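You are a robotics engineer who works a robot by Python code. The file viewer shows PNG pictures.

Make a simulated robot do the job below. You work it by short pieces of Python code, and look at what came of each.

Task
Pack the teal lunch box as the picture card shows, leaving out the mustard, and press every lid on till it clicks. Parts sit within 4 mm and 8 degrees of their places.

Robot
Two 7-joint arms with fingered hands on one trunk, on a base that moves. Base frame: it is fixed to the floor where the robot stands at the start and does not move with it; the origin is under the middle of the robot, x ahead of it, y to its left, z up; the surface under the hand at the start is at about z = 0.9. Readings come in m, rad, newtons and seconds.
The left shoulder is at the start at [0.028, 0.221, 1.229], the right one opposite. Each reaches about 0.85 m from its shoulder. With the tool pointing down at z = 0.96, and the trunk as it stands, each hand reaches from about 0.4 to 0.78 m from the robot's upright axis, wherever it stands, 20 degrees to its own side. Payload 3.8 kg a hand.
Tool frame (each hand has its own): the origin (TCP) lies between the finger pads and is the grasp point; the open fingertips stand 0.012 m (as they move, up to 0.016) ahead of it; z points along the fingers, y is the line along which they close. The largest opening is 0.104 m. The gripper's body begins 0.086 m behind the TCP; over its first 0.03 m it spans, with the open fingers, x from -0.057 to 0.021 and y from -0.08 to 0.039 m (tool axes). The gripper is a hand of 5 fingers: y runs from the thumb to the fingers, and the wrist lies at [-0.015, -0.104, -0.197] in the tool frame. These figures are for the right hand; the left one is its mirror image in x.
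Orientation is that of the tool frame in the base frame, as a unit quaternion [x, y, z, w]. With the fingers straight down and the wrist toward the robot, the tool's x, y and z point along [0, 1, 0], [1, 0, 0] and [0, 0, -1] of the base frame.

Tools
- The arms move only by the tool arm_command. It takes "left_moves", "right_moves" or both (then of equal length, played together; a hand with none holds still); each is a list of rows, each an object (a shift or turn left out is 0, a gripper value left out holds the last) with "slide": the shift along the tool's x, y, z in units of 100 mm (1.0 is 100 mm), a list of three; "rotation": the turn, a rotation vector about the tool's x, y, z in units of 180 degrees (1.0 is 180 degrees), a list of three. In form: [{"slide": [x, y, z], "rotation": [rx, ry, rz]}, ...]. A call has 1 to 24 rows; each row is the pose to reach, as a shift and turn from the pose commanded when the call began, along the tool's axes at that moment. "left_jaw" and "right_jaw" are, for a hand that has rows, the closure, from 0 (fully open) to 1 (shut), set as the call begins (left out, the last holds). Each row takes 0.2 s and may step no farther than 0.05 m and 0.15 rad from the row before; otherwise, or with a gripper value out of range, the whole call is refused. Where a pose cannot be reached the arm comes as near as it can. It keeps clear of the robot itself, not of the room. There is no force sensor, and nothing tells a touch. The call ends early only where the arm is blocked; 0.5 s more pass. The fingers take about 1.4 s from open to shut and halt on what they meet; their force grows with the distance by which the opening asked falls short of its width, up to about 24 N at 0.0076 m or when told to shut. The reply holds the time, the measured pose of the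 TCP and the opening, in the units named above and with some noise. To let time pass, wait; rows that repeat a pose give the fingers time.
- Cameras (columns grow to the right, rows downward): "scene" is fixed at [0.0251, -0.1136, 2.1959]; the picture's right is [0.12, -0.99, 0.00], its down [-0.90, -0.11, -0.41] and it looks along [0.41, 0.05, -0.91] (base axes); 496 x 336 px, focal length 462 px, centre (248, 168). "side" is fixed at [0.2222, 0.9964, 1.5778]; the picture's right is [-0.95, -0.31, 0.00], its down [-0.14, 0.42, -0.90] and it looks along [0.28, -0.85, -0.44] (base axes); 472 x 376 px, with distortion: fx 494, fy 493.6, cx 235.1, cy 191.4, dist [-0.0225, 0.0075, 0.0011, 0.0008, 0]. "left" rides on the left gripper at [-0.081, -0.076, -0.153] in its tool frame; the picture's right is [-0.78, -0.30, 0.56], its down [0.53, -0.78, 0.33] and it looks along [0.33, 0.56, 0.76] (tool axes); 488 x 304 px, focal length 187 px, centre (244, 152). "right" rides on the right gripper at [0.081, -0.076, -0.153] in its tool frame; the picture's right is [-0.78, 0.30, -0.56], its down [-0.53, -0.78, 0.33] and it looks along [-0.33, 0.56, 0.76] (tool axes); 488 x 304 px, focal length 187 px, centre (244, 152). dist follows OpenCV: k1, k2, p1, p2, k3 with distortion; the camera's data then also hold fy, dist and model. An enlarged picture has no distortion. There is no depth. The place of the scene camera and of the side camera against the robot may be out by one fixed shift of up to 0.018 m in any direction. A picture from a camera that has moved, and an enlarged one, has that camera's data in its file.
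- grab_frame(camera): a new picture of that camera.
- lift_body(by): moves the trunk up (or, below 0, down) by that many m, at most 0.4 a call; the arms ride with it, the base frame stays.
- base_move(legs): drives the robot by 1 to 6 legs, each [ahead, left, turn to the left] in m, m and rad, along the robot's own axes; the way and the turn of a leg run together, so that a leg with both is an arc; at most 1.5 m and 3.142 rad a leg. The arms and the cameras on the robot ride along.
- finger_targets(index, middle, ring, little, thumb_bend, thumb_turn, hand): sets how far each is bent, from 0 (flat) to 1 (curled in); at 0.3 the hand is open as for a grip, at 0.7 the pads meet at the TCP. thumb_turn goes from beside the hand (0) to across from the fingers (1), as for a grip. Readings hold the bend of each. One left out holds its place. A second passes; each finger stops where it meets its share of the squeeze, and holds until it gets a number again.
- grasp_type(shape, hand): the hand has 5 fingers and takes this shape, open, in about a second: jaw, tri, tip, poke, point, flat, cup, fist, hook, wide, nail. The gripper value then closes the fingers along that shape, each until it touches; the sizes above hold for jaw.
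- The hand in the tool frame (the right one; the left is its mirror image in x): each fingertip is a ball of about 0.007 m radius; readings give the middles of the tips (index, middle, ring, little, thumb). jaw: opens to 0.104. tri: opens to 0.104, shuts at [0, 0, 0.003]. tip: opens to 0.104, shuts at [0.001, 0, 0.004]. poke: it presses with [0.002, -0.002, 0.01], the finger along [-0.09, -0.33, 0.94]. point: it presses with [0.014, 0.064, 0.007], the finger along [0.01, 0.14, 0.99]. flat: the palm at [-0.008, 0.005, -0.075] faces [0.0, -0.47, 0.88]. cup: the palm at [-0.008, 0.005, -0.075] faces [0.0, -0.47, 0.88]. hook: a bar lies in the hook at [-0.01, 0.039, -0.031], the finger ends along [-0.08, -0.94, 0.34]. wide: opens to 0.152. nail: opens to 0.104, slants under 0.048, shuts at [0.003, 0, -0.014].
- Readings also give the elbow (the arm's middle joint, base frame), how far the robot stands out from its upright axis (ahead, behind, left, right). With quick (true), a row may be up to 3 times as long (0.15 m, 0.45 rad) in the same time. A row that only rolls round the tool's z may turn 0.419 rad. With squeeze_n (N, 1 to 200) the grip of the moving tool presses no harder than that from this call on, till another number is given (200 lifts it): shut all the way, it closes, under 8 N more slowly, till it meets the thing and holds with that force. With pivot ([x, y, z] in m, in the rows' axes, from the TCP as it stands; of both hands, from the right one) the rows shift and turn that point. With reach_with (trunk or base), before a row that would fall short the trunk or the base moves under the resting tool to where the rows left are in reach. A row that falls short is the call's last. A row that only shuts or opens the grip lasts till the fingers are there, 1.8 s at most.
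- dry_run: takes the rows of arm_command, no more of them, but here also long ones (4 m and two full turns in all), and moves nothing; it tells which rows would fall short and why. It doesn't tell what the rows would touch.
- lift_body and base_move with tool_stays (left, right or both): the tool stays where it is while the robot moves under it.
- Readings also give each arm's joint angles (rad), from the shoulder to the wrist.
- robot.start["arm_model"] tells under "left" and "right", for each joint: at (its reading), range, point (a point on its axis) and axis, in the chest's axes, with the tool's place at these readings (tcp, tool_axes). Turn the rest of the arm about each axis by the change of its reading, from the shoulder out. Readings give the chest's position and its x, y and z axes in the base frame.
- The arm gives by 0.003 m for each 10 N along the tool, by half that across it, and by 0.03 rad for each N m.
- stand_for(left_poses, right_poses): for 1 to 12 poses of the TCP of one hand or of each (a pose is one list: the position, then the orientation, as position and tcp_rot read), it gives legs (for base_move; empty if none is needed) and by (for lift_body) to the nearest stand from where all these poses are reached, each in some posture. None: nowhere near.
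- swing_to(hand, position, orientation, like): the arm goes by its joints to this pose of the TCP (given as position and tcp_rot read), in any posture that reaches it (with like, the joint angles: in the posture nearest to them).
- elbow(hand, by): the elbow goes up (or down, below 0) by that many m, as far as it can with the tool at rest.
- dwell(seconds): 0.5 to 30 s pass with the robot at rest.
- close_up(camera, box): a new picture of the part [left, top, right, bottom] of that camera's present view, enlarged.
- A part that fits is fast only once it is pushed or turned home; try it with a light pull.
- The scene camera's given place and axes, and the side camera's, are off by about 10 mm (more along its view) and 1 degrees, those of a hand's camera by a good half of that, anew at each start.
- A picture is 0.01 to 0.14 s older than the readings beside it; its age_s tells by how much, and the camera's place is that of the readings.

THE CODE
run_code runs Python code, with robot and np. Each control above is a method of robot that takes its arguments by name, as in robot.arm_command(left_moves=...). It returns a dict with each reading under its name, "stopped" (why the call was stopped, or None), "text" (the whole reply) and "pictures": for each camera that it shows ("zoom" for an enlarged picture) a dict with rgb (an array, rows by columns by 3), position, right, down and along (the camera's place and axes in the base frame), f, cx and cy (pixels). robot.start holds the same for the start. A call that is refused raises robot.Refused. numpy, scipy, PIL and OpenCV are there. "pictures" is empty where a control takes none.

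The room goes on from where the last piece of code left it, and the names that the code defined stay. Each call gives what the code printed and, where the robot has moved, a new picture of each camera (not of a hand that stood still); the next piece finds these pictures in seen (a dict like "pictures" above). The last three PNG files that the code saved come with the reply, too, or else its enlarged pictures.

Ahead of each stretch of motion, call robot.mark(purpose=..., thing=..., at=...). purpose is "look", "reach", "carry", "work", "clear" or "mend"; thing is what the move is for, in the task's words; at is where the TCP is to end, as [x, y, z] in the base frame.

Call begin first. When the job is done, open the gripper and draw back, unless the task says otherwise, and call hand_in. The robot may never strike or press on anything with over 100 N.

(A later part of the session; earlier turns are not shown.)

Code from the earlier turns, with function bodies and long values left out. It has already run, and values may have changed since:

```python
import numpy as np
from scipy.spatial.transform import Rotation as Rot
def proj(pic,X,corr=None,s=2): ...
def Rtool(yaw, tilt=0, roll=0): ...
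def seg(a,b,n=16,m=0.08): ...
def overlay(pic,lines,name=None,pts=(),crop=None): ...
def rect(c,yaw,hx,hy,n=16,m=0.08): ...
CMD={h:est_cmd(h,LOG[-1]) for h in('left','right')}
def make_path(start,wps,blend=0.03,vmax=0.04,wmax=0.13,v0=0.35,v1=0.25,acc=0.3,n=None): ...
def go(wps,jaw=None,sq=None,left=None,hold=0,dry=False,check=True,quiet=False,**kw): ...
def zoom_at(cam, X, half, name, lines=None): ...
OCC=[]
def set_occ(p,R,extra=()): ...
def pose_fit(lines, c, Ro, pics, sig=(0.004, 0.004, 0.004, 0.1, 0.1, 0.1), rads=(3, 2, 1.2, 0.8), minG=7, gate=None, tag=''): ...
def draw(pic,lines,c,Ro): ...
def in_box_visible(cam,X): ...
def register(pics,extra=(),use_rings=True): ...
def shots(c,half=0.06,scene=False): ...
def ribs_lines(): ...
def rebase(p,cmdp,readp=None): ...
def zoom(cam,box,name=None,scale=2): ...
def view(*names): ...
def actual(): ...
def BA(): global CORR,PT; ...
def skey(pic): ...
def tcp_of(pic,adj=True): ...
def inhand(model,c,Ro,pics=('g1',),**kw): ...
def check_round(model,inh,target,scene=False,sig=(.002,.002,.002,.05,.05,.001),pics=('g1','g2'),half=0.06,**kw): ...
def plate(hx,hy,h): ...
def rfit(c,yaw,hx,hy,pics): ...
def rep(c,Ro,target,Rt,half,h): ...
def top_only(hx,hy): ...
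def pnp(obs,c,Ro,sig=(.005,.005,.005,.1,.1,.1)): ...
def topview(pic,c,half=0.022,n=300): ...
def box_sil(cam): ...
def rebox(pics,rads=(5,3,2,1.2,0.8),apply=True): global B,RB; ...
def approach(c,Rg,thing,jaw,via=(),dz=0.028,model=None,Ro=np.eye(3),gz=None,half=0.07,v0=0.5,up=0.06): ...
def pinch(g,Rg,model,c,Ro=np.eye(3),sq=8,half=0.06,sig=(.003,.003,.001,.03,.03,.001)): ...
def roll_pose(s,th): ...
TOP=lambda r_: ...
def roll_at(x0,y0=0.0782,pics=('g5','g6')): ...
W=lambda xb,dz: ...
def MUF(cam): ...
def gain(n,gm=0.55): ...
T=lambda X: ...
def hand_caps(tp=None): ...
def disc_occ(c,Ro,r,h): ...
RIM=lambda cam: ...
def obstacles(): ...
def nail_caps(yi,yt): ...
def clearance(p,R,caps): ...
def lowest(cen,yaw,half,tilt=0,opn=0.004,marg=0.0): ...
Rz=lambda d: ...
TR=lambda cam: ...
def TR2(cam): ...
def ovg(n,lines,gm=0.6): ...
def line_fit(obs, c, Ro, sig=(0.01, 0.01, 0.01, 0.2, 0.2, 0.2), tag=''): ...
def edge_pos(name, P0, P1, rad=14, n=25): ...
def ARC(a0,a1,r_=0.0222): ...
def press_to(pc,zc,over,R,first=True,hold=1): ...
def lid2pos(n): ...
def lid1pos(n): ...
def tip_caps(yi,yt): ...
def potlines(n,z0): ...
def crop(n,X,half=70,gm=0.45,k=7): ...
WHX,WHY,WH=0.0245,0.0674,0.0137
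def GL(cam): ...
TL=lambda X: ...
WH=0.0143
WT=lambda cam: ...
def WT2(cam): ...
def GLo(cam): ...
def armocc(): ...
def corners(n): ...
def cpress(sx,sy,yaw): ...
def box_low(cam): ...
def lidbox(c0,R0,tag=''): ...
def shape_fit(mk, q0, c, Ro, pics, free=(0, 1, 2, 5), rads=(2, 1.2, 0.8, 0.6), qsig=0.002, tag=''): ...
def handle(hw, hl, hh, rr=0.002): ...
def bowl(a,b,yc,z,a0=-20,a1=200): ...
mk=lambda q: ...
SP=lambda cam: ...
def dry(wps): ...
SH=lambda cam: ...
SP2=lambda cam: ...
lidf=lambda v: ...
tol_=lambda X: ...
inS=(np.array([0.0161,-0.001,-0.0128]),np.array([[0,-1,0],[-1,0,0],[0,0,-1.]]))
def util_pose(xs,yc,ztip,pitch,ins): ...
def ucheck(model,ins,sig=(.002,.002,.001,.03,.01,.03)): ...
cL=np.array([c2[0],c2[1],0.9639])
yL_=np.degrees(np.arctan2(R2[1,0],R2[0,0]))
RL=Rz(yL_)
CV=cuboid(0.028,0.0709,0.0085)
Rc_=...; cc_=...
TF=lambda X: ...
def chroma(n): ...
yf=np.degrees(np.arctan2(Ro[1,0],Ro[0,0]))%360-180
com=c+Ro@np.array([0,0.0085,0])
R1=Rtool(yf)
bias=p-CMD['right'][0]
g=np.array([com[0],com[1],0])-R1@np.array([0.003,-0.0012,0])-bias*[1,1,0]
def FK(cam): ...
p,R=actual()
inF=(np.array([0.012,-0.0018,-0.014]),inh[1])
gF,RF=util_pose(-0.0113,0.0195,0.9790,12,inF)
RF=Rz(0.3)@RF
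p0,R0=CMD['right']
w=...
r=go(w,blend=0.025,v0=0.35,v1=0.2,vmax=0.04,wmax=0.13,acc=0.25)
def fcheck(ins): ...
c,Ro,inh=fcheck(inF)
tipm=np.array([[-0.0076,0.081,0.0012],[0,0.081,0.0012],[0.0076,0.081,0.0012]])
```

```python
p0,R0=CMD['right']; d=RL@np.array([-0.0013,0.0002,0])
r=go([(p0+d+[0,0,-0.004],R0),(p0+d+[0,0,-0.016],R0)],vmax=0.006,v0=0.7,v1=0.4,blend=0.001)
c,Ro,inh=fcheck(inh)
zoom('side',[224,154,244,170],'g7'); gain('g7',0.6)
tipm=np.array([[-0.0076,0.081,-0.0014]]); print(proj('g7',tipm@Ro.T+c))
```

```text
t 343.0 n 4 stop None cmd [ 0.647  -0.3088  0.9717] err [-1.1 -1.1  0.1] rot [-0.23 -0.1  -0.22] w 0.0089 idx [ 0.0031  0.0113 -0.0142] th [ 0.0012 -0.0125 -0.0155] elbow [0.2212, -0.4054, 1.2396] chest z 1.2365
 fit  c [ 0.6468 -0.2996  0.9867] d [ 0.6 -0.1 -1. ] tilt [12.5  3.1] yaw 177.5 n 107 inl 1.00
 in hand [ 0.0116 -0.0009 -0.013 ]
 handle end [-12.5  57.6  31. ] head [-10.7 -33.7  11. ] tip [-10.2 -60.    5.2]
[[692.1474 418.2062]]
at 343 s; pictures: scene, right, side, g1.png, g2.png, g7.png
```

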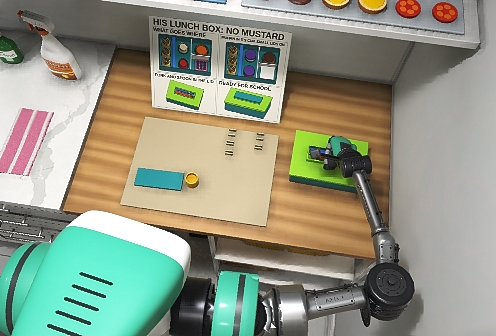

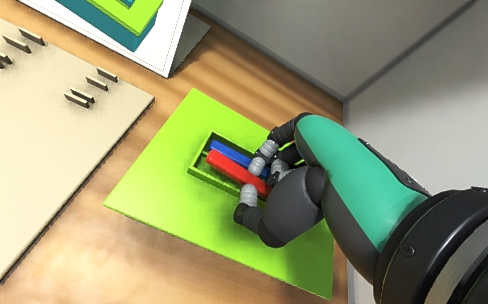

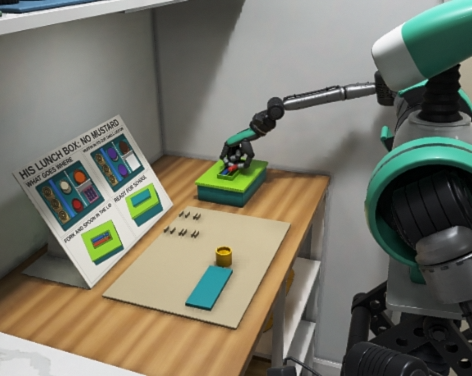

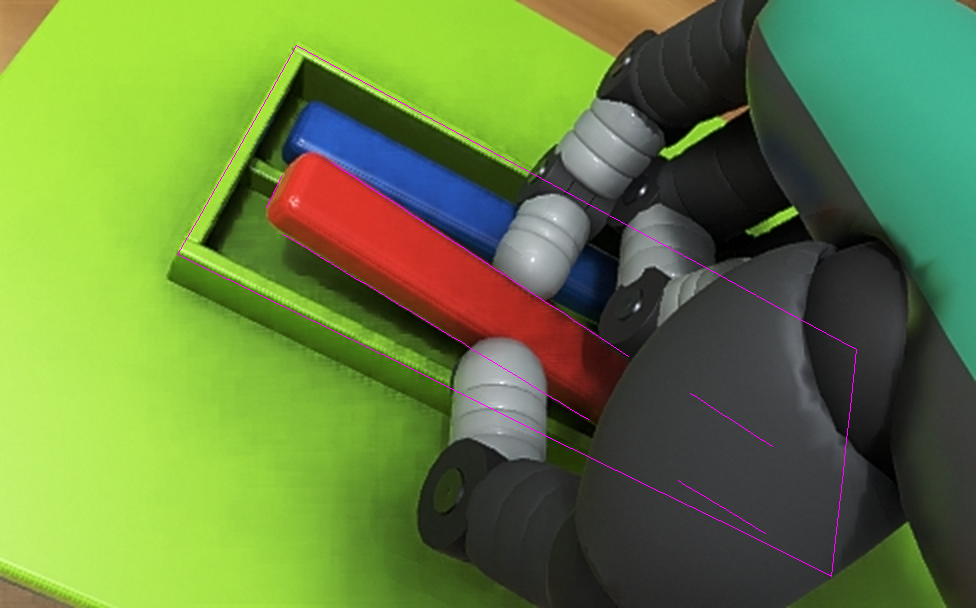

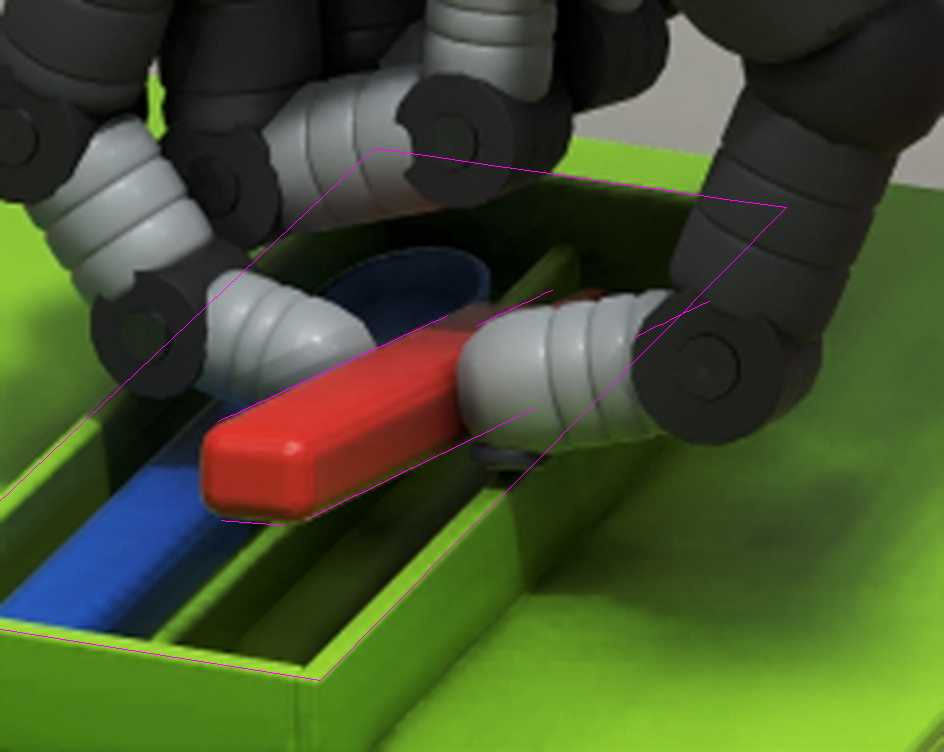

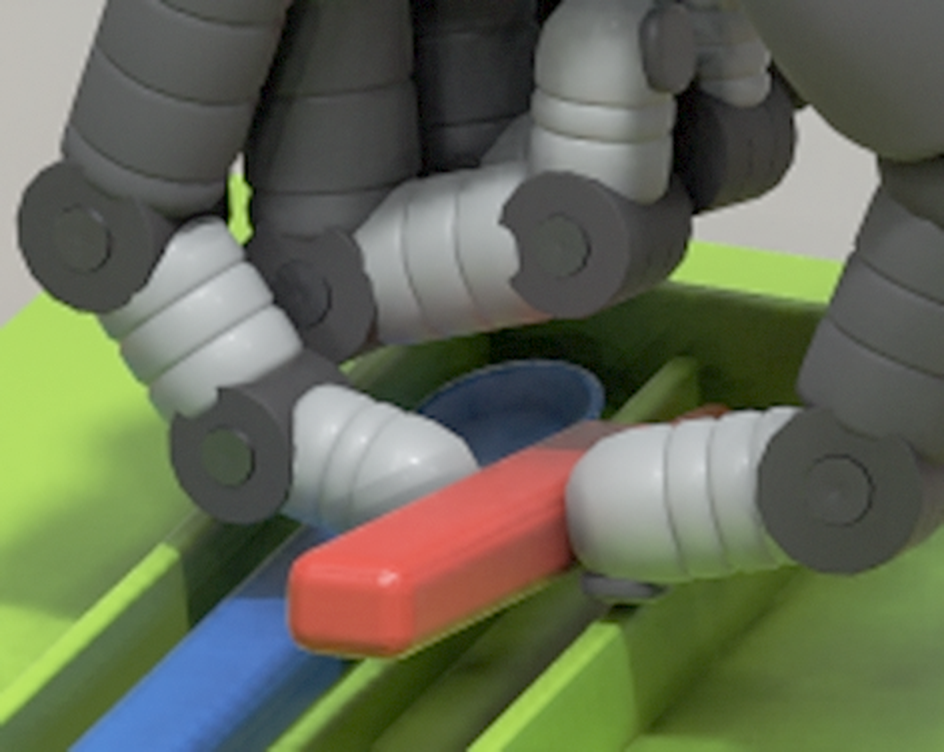

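```python
import inspect
print(CMD['right'])
print(actual())
```

```text
(array([ 0.647 , -0.3088,  0.9717]), array([[ 0.0715,  0.9973,  0.0152],
       [ 0.9755, -0.0731,  0.2074],
       [ 0.2079,  0.    , -0.9781]]))
(array([ 0.6471, -0.3083,  0.9716]), array([[ 0.0729,  0.9972,  0.0149],
       [ 0.976 , -0.0744,  0.2048],
       [ 0.2053, -0.0004, -0.9787]]))
at 343 s; pictures: none, as the robot has not moved
```

```python
robot.mark(purpose='clear',thing='fork',at=[0.647,-0.3088,0.9717])
r=go([],hold=1,jaw=0.78)
zoom_at('right',[0.647,-0.3208,0.968],0.075,'g1')
zoom('side',[185,140,275,212],'g5')
view('g1'); view('g5')
```

```text
t 344.6 n 1 stop None cmd [ 0.647  -0.3088  0.9717] err [-1.  -0.9  0.3] rot [-0.23 -0.1  -0.22] w 0.023 idx [ 0.0023  0.0189 -0.0136] th [ 0.0024 -0.0203 -0.0152] elbow [0.2212, -0.4054, 1.2396] chest z 1.2365
at 345 s; pictures: scene, right, side, g1.png, g5.png
```

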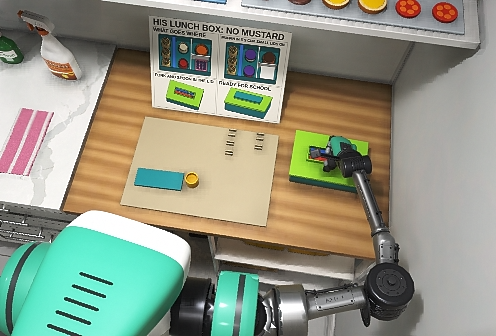

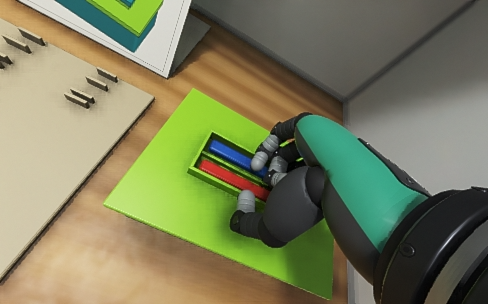

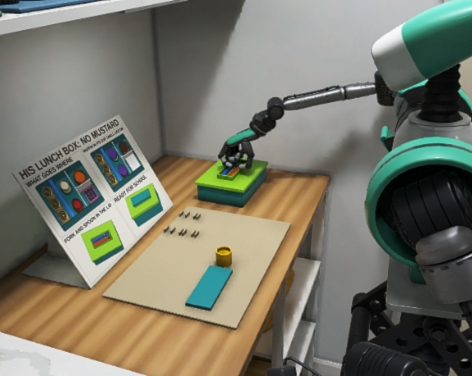

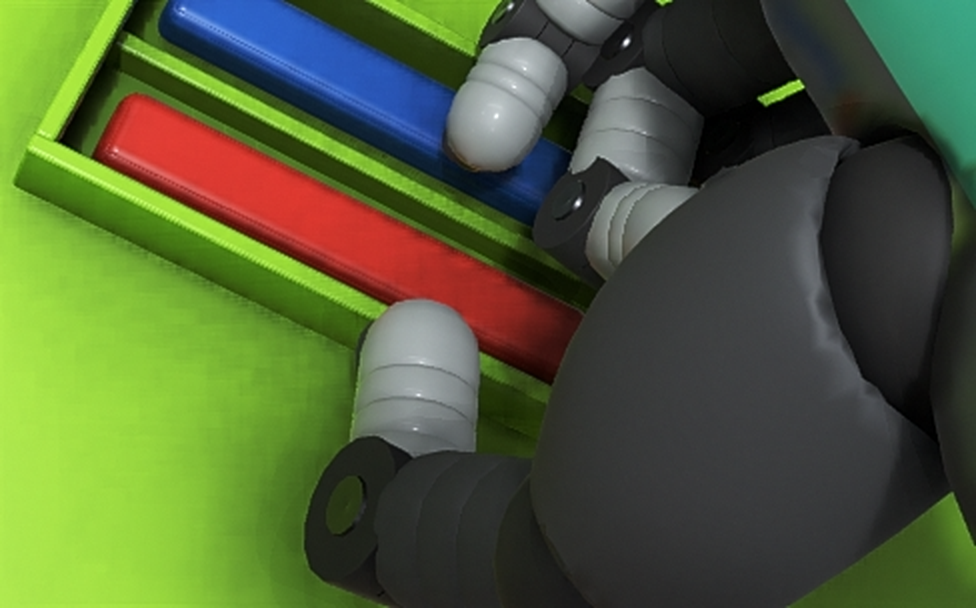

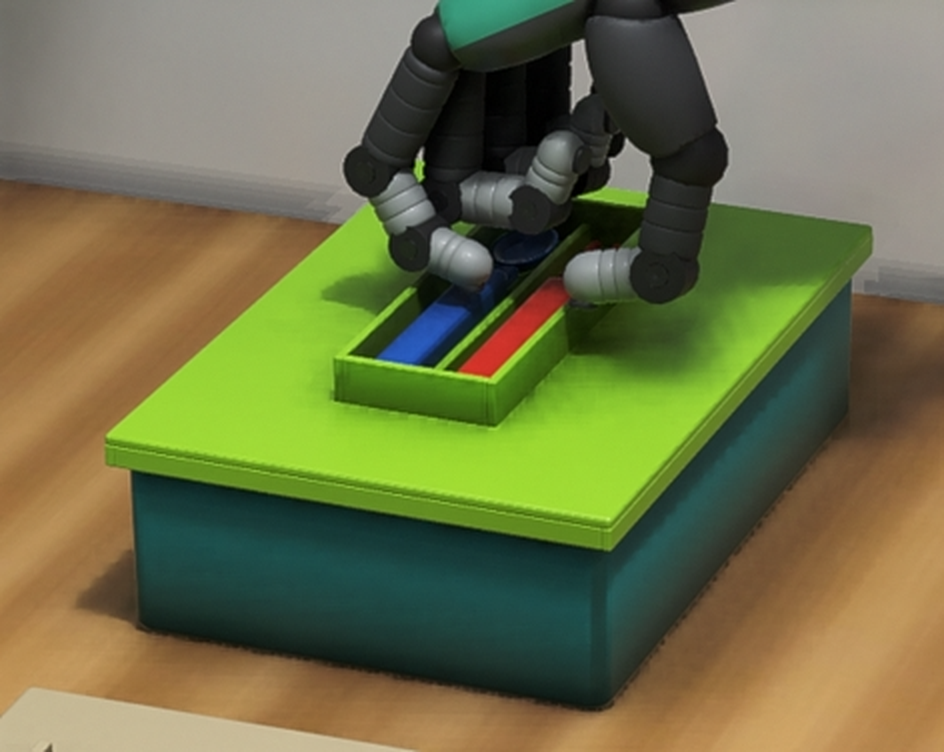

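```python
zoom('side',[175,255,265,327],'g2'); zoom('scene',[126,161,210,218],'g3')
OCC.clear() if isinstance(OCC,(list,dict)) else None
print(type(OCC))
cc2,Rc2=pose_fit(CV,cc_,Rc_,['g2','g3'],sig=(.004,.004,.001,.005,.005,.05),tag='cover')
view('g2'); view('g3')
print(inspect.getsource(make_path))
```

```text
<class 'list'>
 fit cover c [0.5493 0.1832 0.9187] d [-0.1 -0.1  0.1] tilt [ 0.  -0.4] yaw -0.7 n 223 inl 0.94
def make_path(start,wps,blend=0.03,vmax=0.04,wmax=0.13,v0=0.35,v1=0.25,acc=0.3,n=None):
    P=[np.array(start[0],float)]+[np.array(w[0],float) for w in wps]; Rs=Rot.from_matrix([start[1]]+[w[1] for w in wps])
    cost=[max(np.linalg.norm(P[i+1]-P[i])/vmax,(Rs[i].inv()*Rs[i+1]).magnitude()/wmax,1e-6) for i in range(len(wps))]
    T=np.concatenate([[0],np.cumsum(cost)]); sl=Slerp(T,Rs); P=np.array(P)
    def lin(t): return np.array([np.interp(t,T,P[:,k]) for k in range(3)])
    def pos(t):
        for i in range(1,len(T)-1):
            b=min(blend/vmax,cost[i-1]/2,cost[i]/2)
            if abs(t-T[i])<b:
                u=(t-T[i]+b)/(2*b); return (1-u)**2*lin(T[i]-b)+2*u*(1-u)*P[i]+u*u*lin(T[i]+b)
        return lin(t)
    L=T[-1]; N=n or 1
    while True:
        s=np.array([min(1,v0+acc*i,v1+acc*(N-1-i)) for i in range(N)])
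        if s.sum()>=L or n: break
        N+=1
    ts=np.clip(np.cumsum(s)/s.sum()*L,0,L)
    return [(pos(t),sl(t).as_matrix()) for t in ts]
at 345 s; pictures: g2.png, g3.png
```

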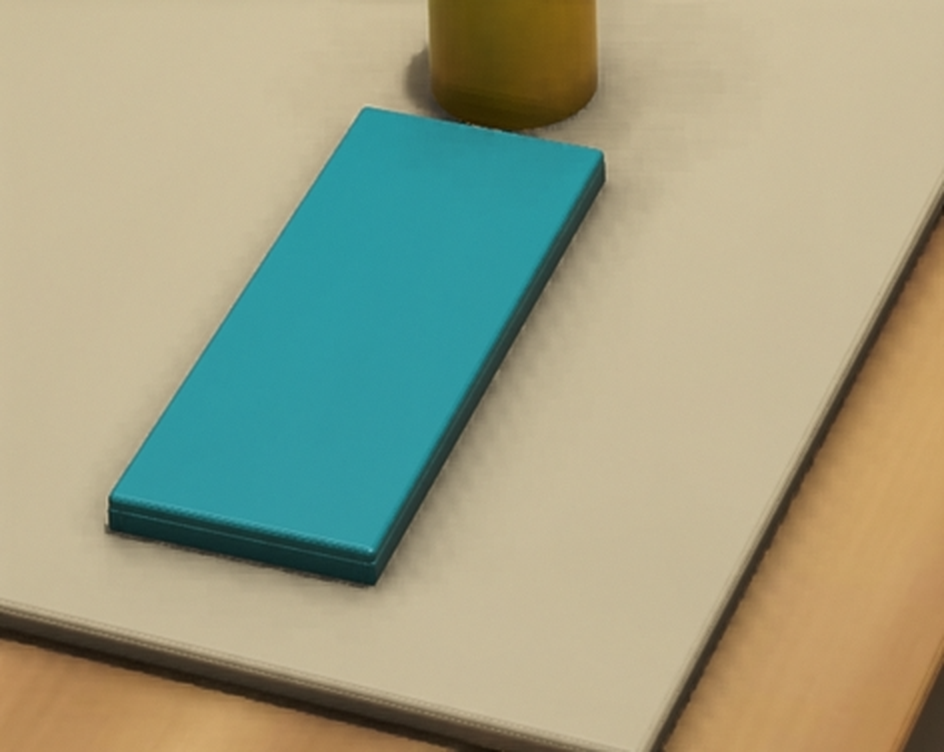

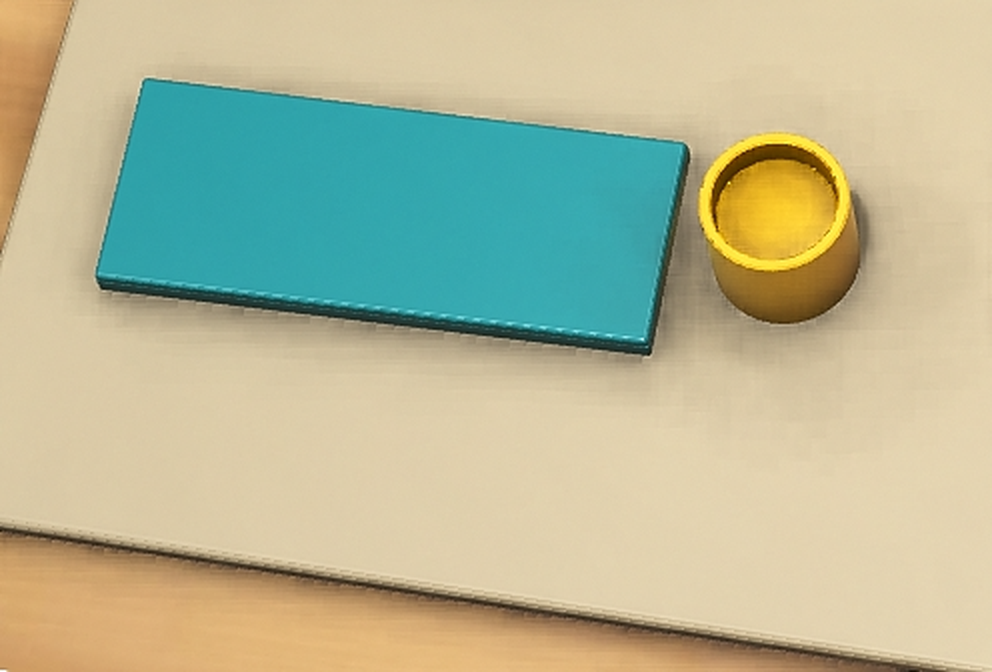

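```python
Rg=Rtool(-1.0)
pg=np.array([0.5493,0.1830,0.9075])
robot.mark(purpose='reach',thing='teal cover',at=list(pg))
p0,R0=CMD['right']
w=[(p0+[0,0,0.045],R0),(np.array([0.553,0.10,1.005]),Rg),(np.array([0.549,0.181,0.975]),Rg)]
go(w,dry=True,vmax=0.045,blend=0.04)
r=go(w,vmax=0.045,blend=0.04)
zoom('scene',[300,135,362,177],'g6'); view('g6')
zoom_at('right',[0.5493,0.1833,0.9186],0.11,'g1'); view('g1')
print(r['right_fingertips'])
```

```text
15 rows: every row is in reach

t 348.6 n 15 stop None cmd [0.549 0.181 0.975] err [-0.9 -0.7 -0.2] rot [-0.   -0.32  0.03] w 0.023 idx [ 0.0023  0.0189 -0.0136] th [ 0.0024 -0.0203 -0.0152] elbow [0.4328, -0.1437, 1.2816] chest z 1.2311
[[0.0023, 0.0189, -0.0136], [-0.0075, -0.0031, -0.0479], [-0.026, -0.0072, -0.0551], [-0.0365, -0.0078, -0.062], [0.0024, -0.0203, -0.0152]]
at 349 s; pictures: scene, right, side, g6.png, g1.png
```

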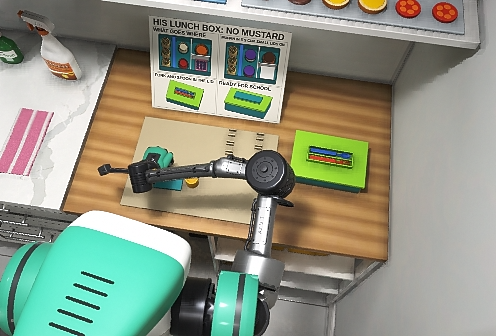

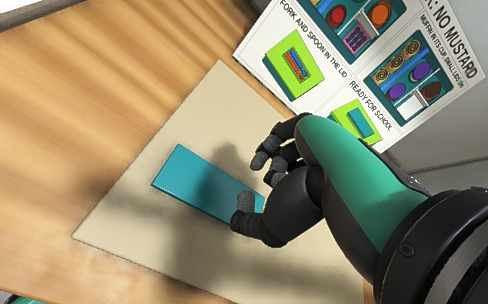

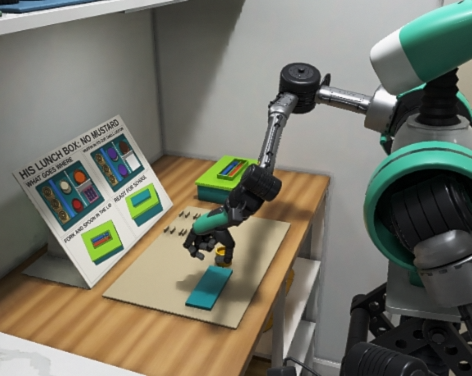

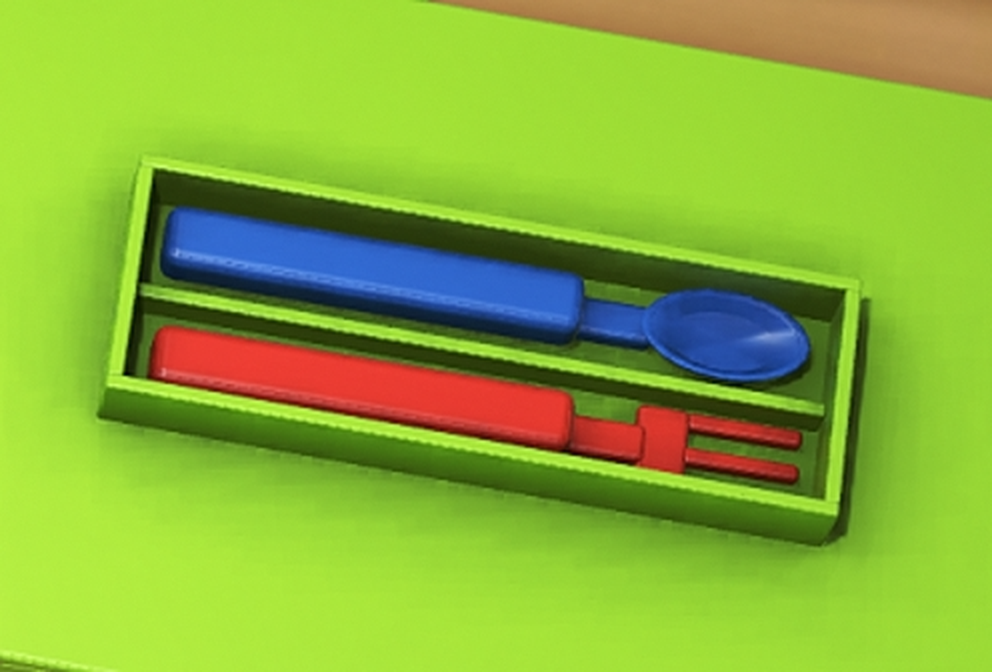

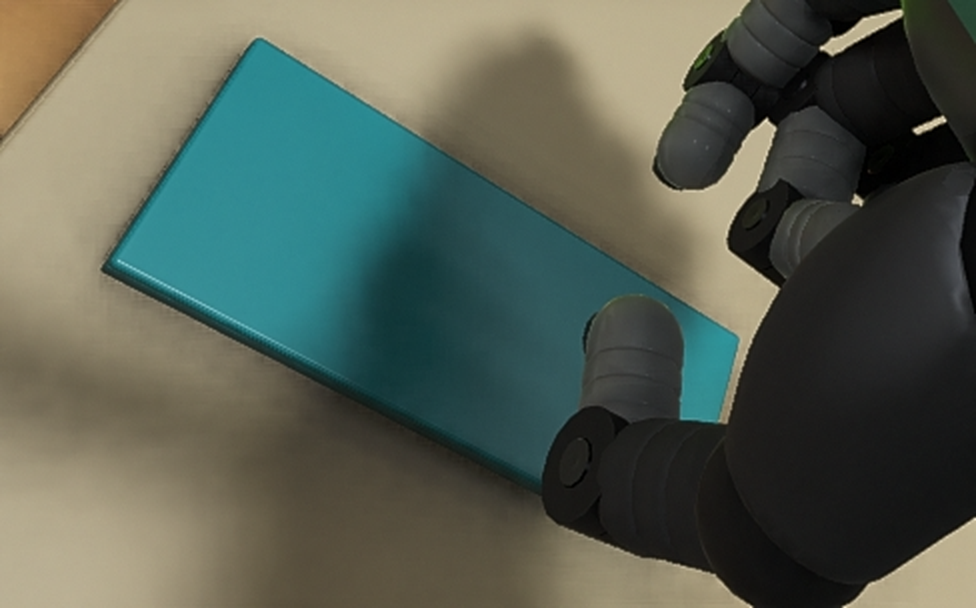

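```python
c1,R1,ih=inhand(CV,cc2,Rc2,sig=(.004,.004,.0005,.003,.003,.05),tag='cover hand')
zoom('scene',[148,66,218,116],'g7'); view('g7')
zoom('scene',[146,10,296,124],'g8'); view('g8')
```

```text
fit cover hand c [0.5488 0.1834 0.922 ] d [-0.5  0.2  3.3] tilt [-0.1  2.3] yaw -0.8 n 86 inl 0.93
at 349 s; pictures: g7.png, g8.png
```

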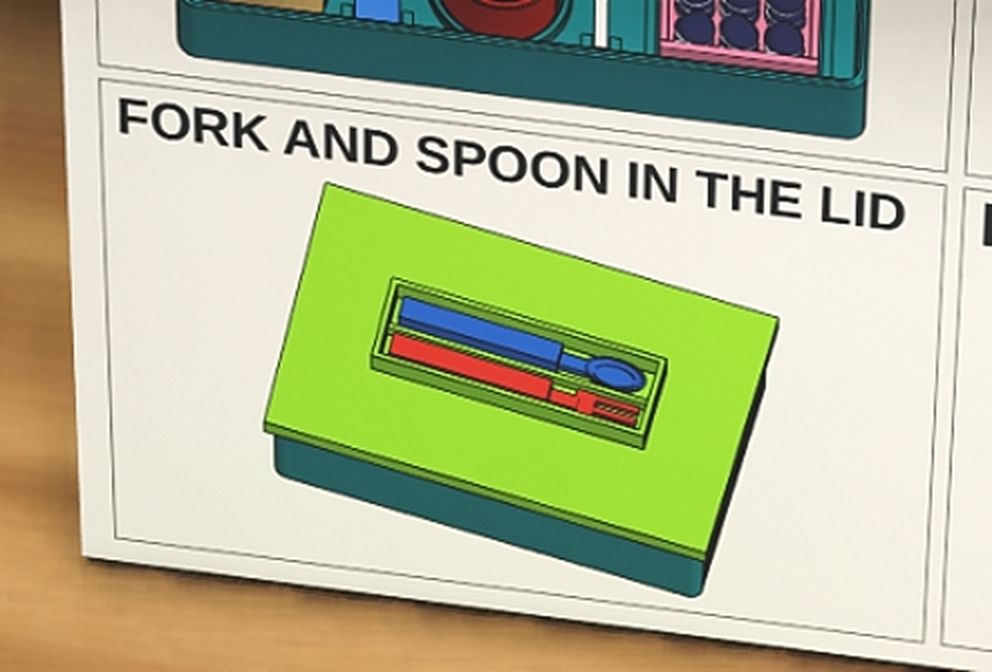

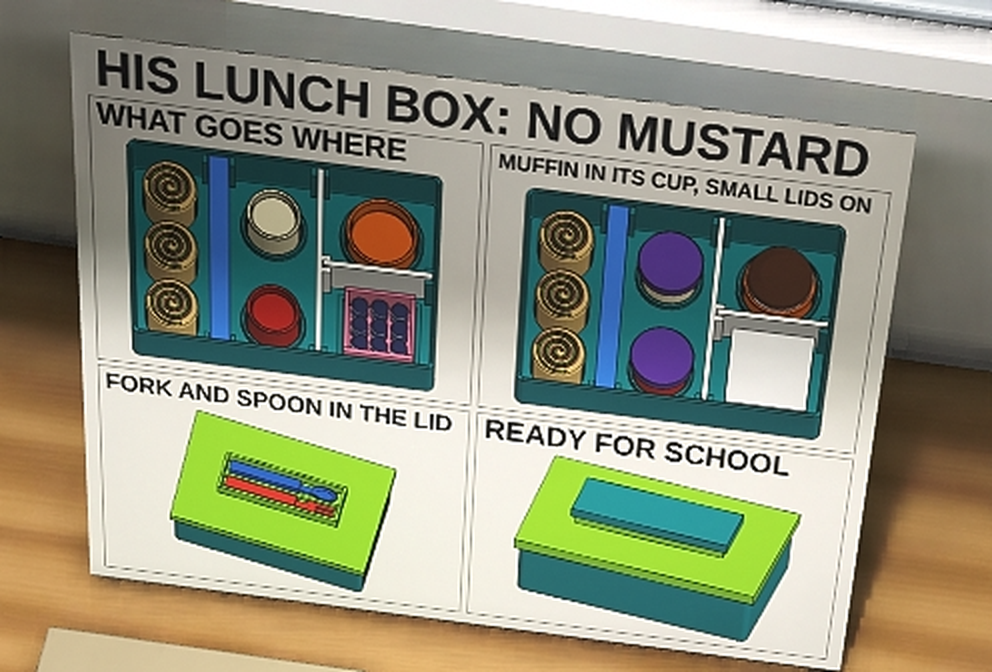

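```python
c2_,R2_=lidbox(cL,RL,'now')
print(cL,yL_,WH,WHX,WHY)
robot.mark(purpose='reach',thing='teal cover',at=list(pg))
r=go([(np.array([0.5495,0.1818,0.930]),Rg)],jaw=0.43,vmax=0.015,hold=0)
zoom_at('right',[0.5493,0.1833,0.9186],0.10,'g1'); zoom('side',[175,245,265,317],'g2')
c1,R1,ih=inhand(CV,cc2,Rc2,sig=(.004,.004,.0002,.001,.001,.05),tag='cover hand')
print(ih[0], np.degrees(Rot.from_matrix(ih[1]@np.linalg.inv(Rtool(0).T)).as_rotvec()))
overlay('g1',draw('g1',CV,c1,R1),name='g1'); view('g2')
print(actual()[0],r['right_fingertips'])
```

```text
fit lid now c [ 0.6571 -0.3208  0.9636] d [ 0.1 -0.2 -0.3] tilt [ 0.1 -0.4] yaw -4.4 n 177 inl 0.99
  corner heights FL NL FR NR [np.float64(5.6), np.float64(4.6), np.float64(5.0), np.float64(4.1)]
[ 0.657  -0.3205  0.9639] -4.493574553043418 0.0143 0.0245 0.0674
t 350.1 n 6 stop None cmd [0.5495 0.1818 0.93  ] err [ 0.1 -1.  -0.6] rot [-0.16 -0.32  0.03] w 0.0593 idx [-0.0001  0.0361 -0.005 ] th [-0.0007 -0.0374 -0.0062] elbow [0.4383, -0.1359, 1.2571] chest z 1.2322
 fit cover hand c [0.5489 0.1832 0.9181] d [-0.3  0.  -0.6] tilt [ 0.  -0.4] yaw -0.8 n 76 inl 0.97
[ 0.0017 -0.001   0.0114] [-0.2083  0.1713 -0.0449]
[0.5499 0.1816 0.9295] [[-0.0001, 0.0361, -0.005], [-0.0075, -0.0031, -0.0479], [-0.026, -0.0072, -0.0551], [-0.0365, -0.0078, -0.062], [-0.0007, -0.0374, -0.0062]]
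at 350 s; pictures: scene, right, side, g1.png, g2.png
```

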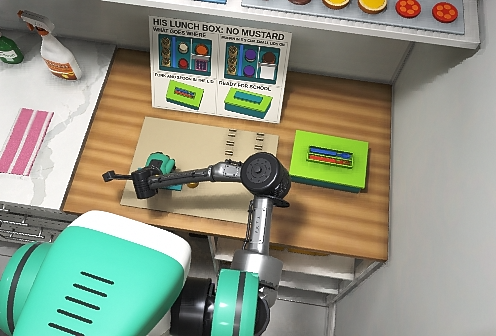

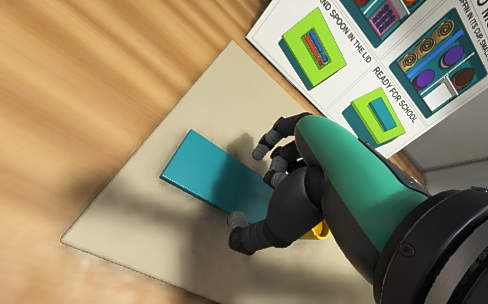

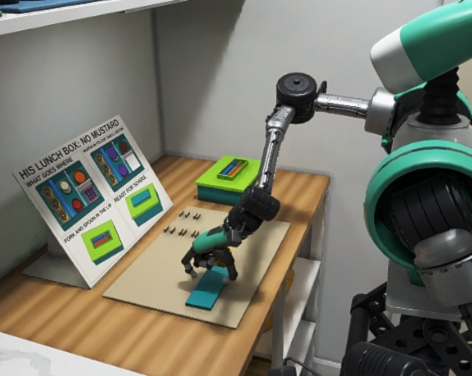

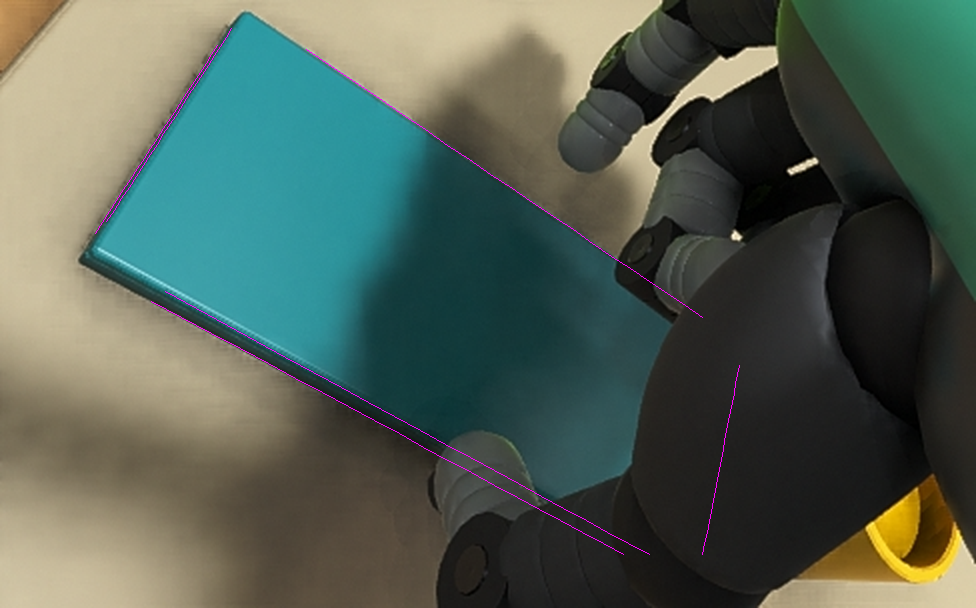

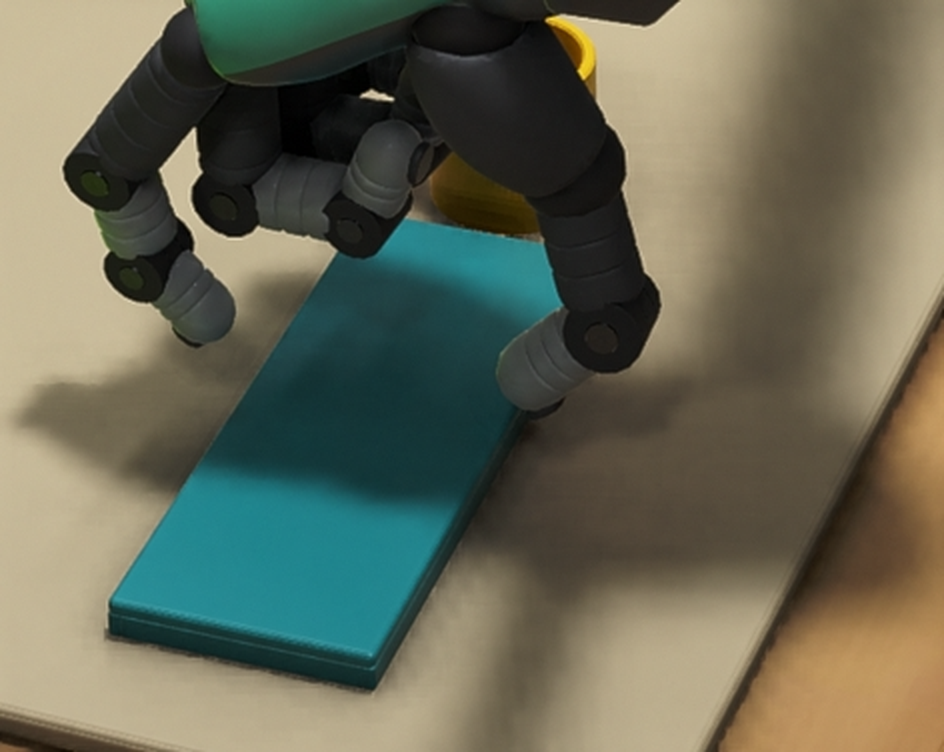

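```python
pg=np.array([0.5492,0.1830,0.9078])
r=go([(np.array([0.5492,0.1830,0.921]),Rg),(pg,Rg)],vmax=0.009,blend=0.003,v0=0.6)
zoom_at('right',[0.5493,0.1833,0.9186],0.08,'g1'); zoom('side',[185,255,255,311],'g2')
c1,R1,ih=inhand(CV,c1,R1,sig=(.004,.004,.0002,.001,.001,.05),tag='cover hand')
print(ih[0]); view('g1'); view('g2')
print(actual()[0],r['right_fingertips'])
```

```text
t 351.6 n 5 stop None cmd [0.5492 0.183  0.9078] err [ 1.1 -0.2  2.5] rot [ 0.08 -0.41  0.03] w 0.0591 idx [-0.0001  0.0361 -0.005 ] th [-0.0006 -0.0383 -0.0073] elbow [0.4363, -0.1301, 1.2527] chest z 1.2348
 fit cover hand c [0.5484 0.1826 0.9158] d [-0.6 -0.6 -2.3] tilt [ 0.  -0.4] yaw -1.0 n 61 inl 0.85
[-0.0006 -0.0012 -0.0072]
[0.5496 0.1832 0.9086] [[-0.0001, 0.0361, -0.005], [-0.0075, -0.0031, -0.0479], [-0.026, -0.0072, -0.0551], [-0.0365, -0.0078, -0.062], [-0.0006, -0.0383, -0.0073]]
at 352 s; pictures: scene, right, side, g1.png, g2.png
```

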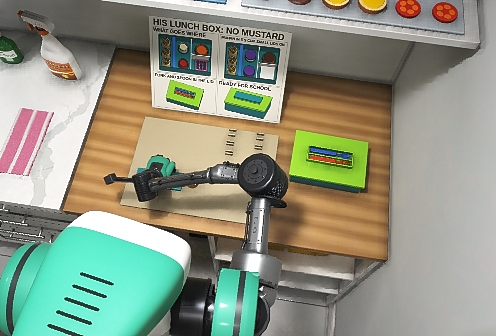

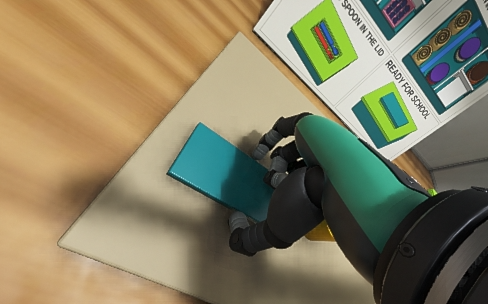

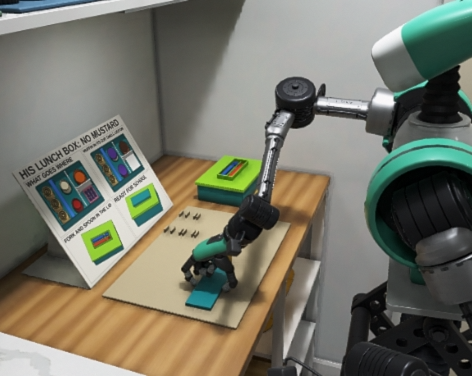

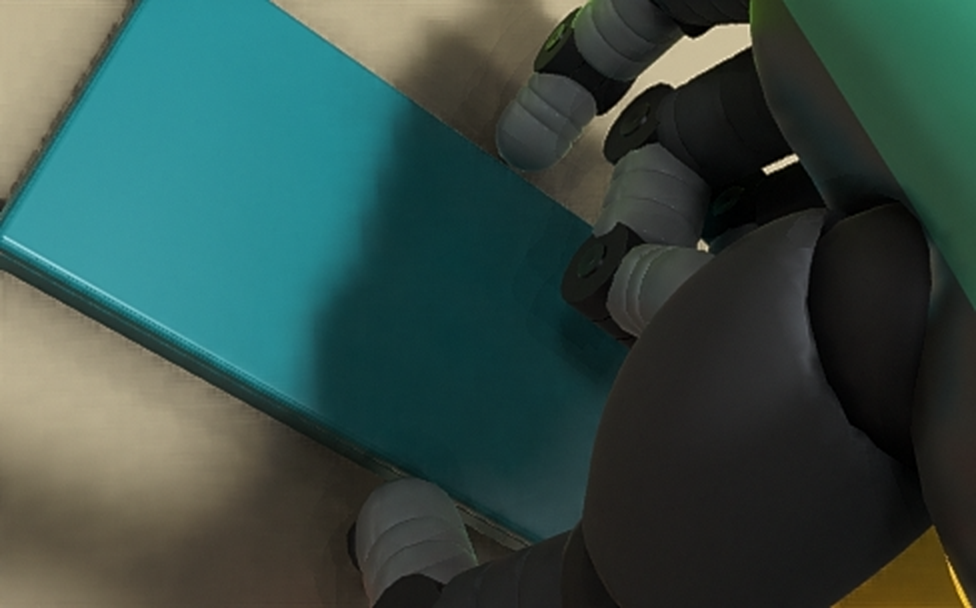

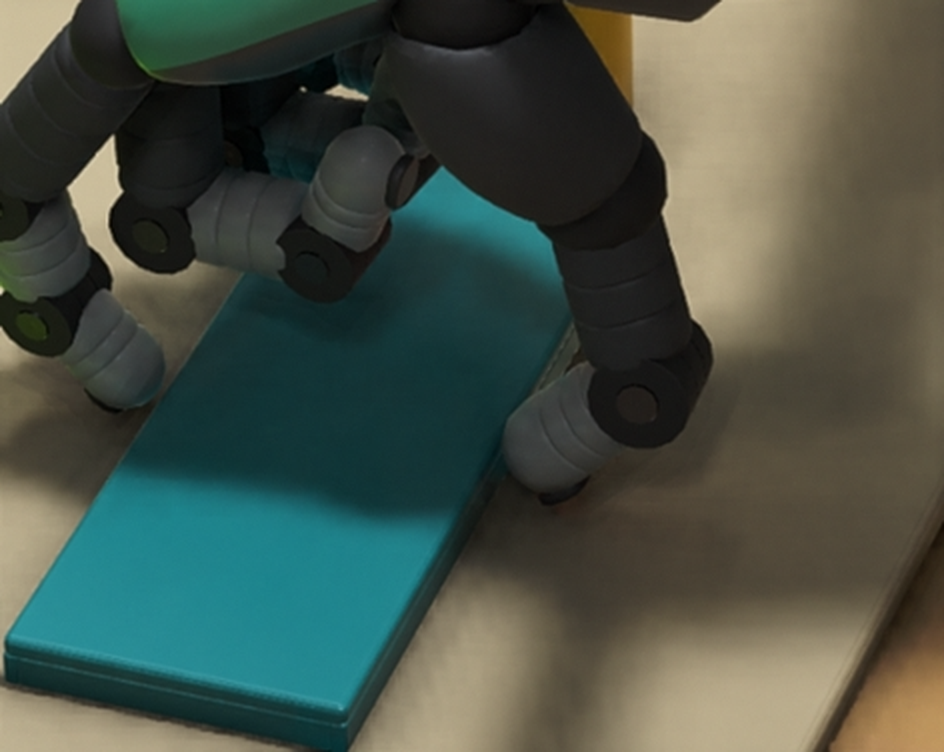

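```python
r=go([(pg+[0,0,-0.0008],Rg)],jaw=1.0,sq=5,hold=1,vmax=0.004)
print(r['right_fingertips'])
zoom('side',[185,255,255,311],'g2'); view('g2')
if 0.048<r['right_grip_width']<0.058:
    robot.mark(purpose='carry',thing='teal cover',at=[0.657,-0.3205,0.975])
    r=go([(pg+[0,0.001,0.028],Rg)],vmax=0.008,v0=0.7,v1=0.8)
    p,R=actual()
    zoom_at('right',p+[0,0,0.012],0.10,'g1'); zoom('side',[170,240,265,316],'g3')
    c1,R1,ih=inhand(CV,p+R@np.array([0.0,-0.0005,-0.0115]),Rc2,('g1',),sig=(.003,.003,.003,.05,.03,.03),tag='cover hand')
    print(ih[0]); overlay('g1',draw('g1',CV,c1,R1),name='g1'); overlay('g3',draw('g3',CV,c1,R1),name='g3')
```

```text
t 352.7 n 2 stop None cmd [0.5492 0.183  0.907 ] err [ 1.6  0.6 -1. ] rot [-0.08 -0.08  0.19] w 0.0531 idx [ 0.0011  0.0328 -0.01  ] th [ 0.0004 -0.0339 -0.0107] elbow [0.4394, -0.1291, 1.2439] chest z 1.2345
[[0.0011, 0.0328, -0.01], [-0.0084, -0.0044, -0.0529], [-0.025, -0.0069, -0.0598], [-0.0362, -0.0076, -0.0659], [0.0004, -0.0339, -0.0107]]
t 354.1 n 5 stop None cmd [0.5492 0.184  0.9358] err [ 0.3 -1.4 -0.1] rot [-0.08 -0.08  0.19] w 0.053 idx [ 0.0002  0.0329 -0.0099] th [ 0.0004 -0.0339 -0.0107] elbow [0.4341, -0.1364, 1.2595] chest z 1.2345
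 fit cover hand c [0.5476 0.1843 0.9511] d [-1.3  0.7  4.1] tilt [-1.6  1.7] yaw -1.8 n 66 inl 0.88
[ 0.0007 -0.0018 -0.0156]
at 354 s; pictures: scene, right, side, g2.png, g1.png, g3.png
```

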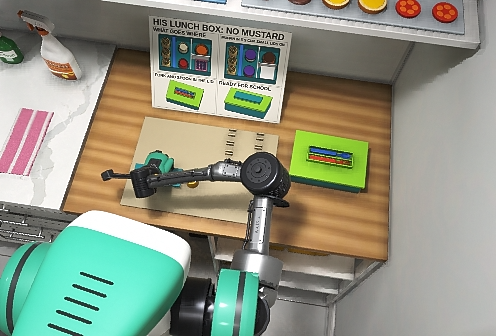

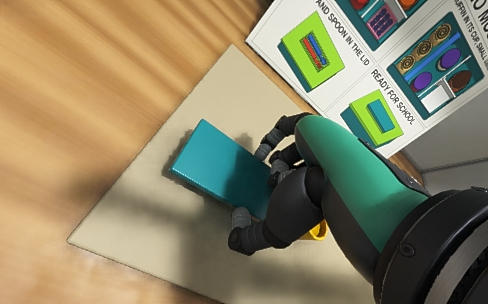

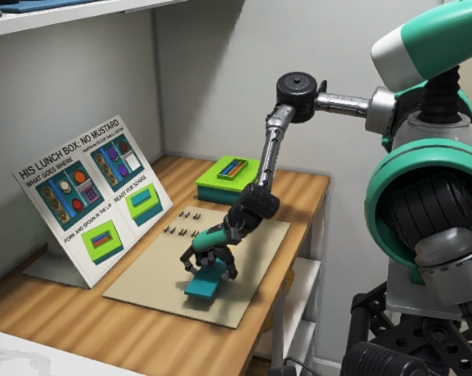

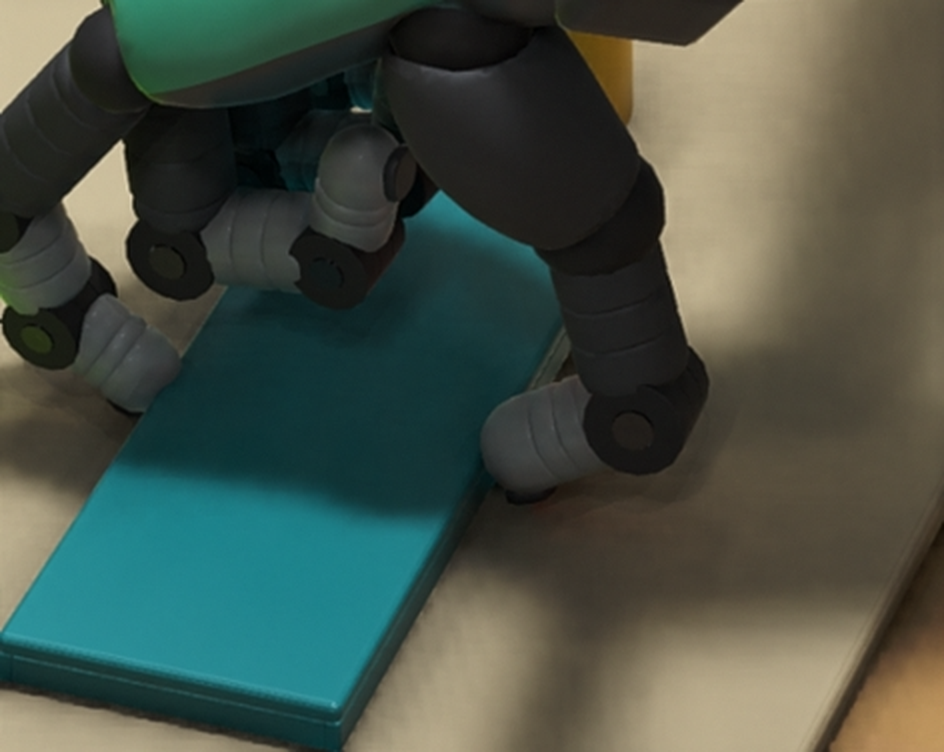

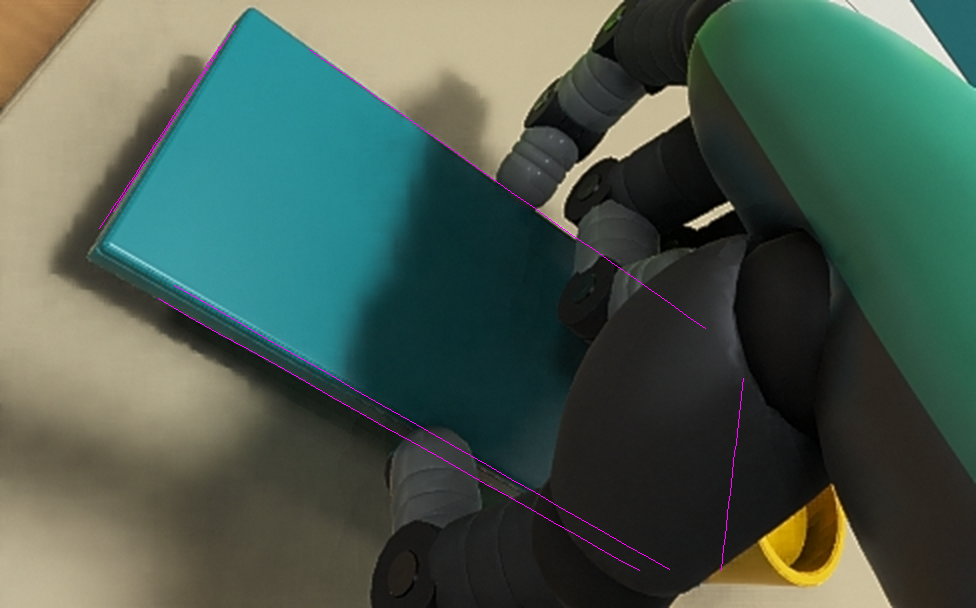

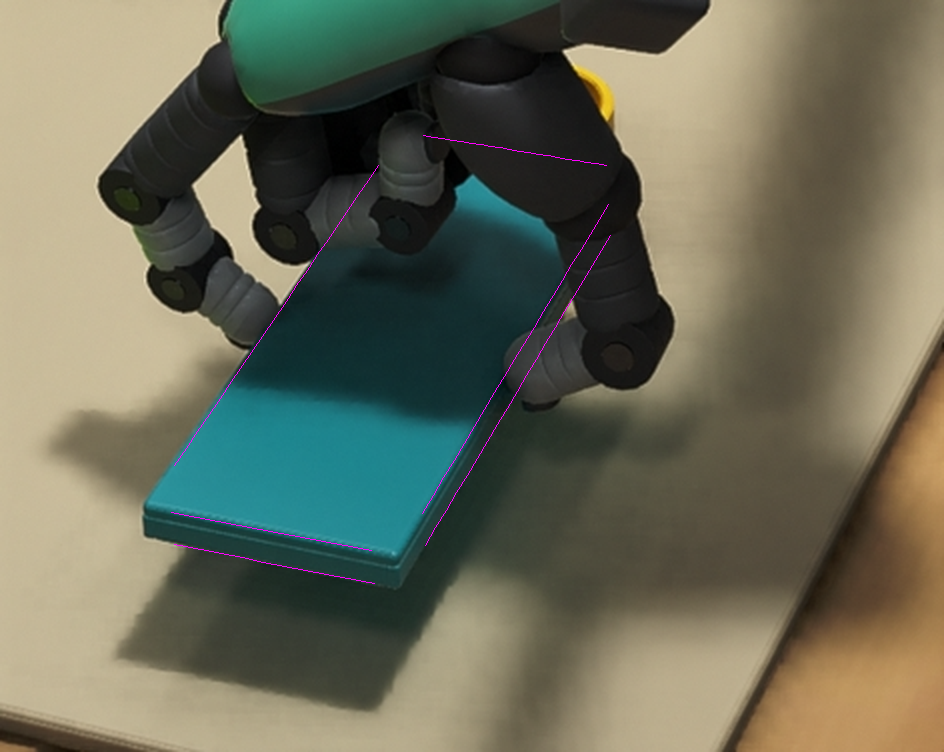

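```python
p,R=actual()
c1,R1,ih=inhand(CV,p+R@np.array([0.0,-0.0005,-0.0125]),Rc2,('g1','g3'),sig=(.003,.003,.003,.05,.03,.03),tag='cover both')
print(ih[0]); ihc=ih
overlay('g3',draw('g3',CV,c1,R1),name='g3')
Rp=Rtool(-4.4+0.3)
pp=np.array([cL[0],cL[1],1.000])
p0,R0=CMD['right']
w=[(p0+[0.005,-0.005,0.065],R0),(np.array([0.60,-0.05,1.025]),Rtool(-2.5)),(np.array([0.655,-0.30,1.015]),Rp),(pp,Rp)]
go(w,dry=True,vmax=0.036,blend=0.04,acc=0.2,v0=0.3,v1=0.2)
```

```text
fit cover both c [0.5477 0.1844 0.9514] d [-1.1  0.7  3.4] tilt [-1.8  0.4] yaw -1.7 n 132 inl 0.91
[ 0.0007 -0.0016 -0.0159]
20 rows: every row is in reach
at 354 s; pictures: scene, side, g3.png
```

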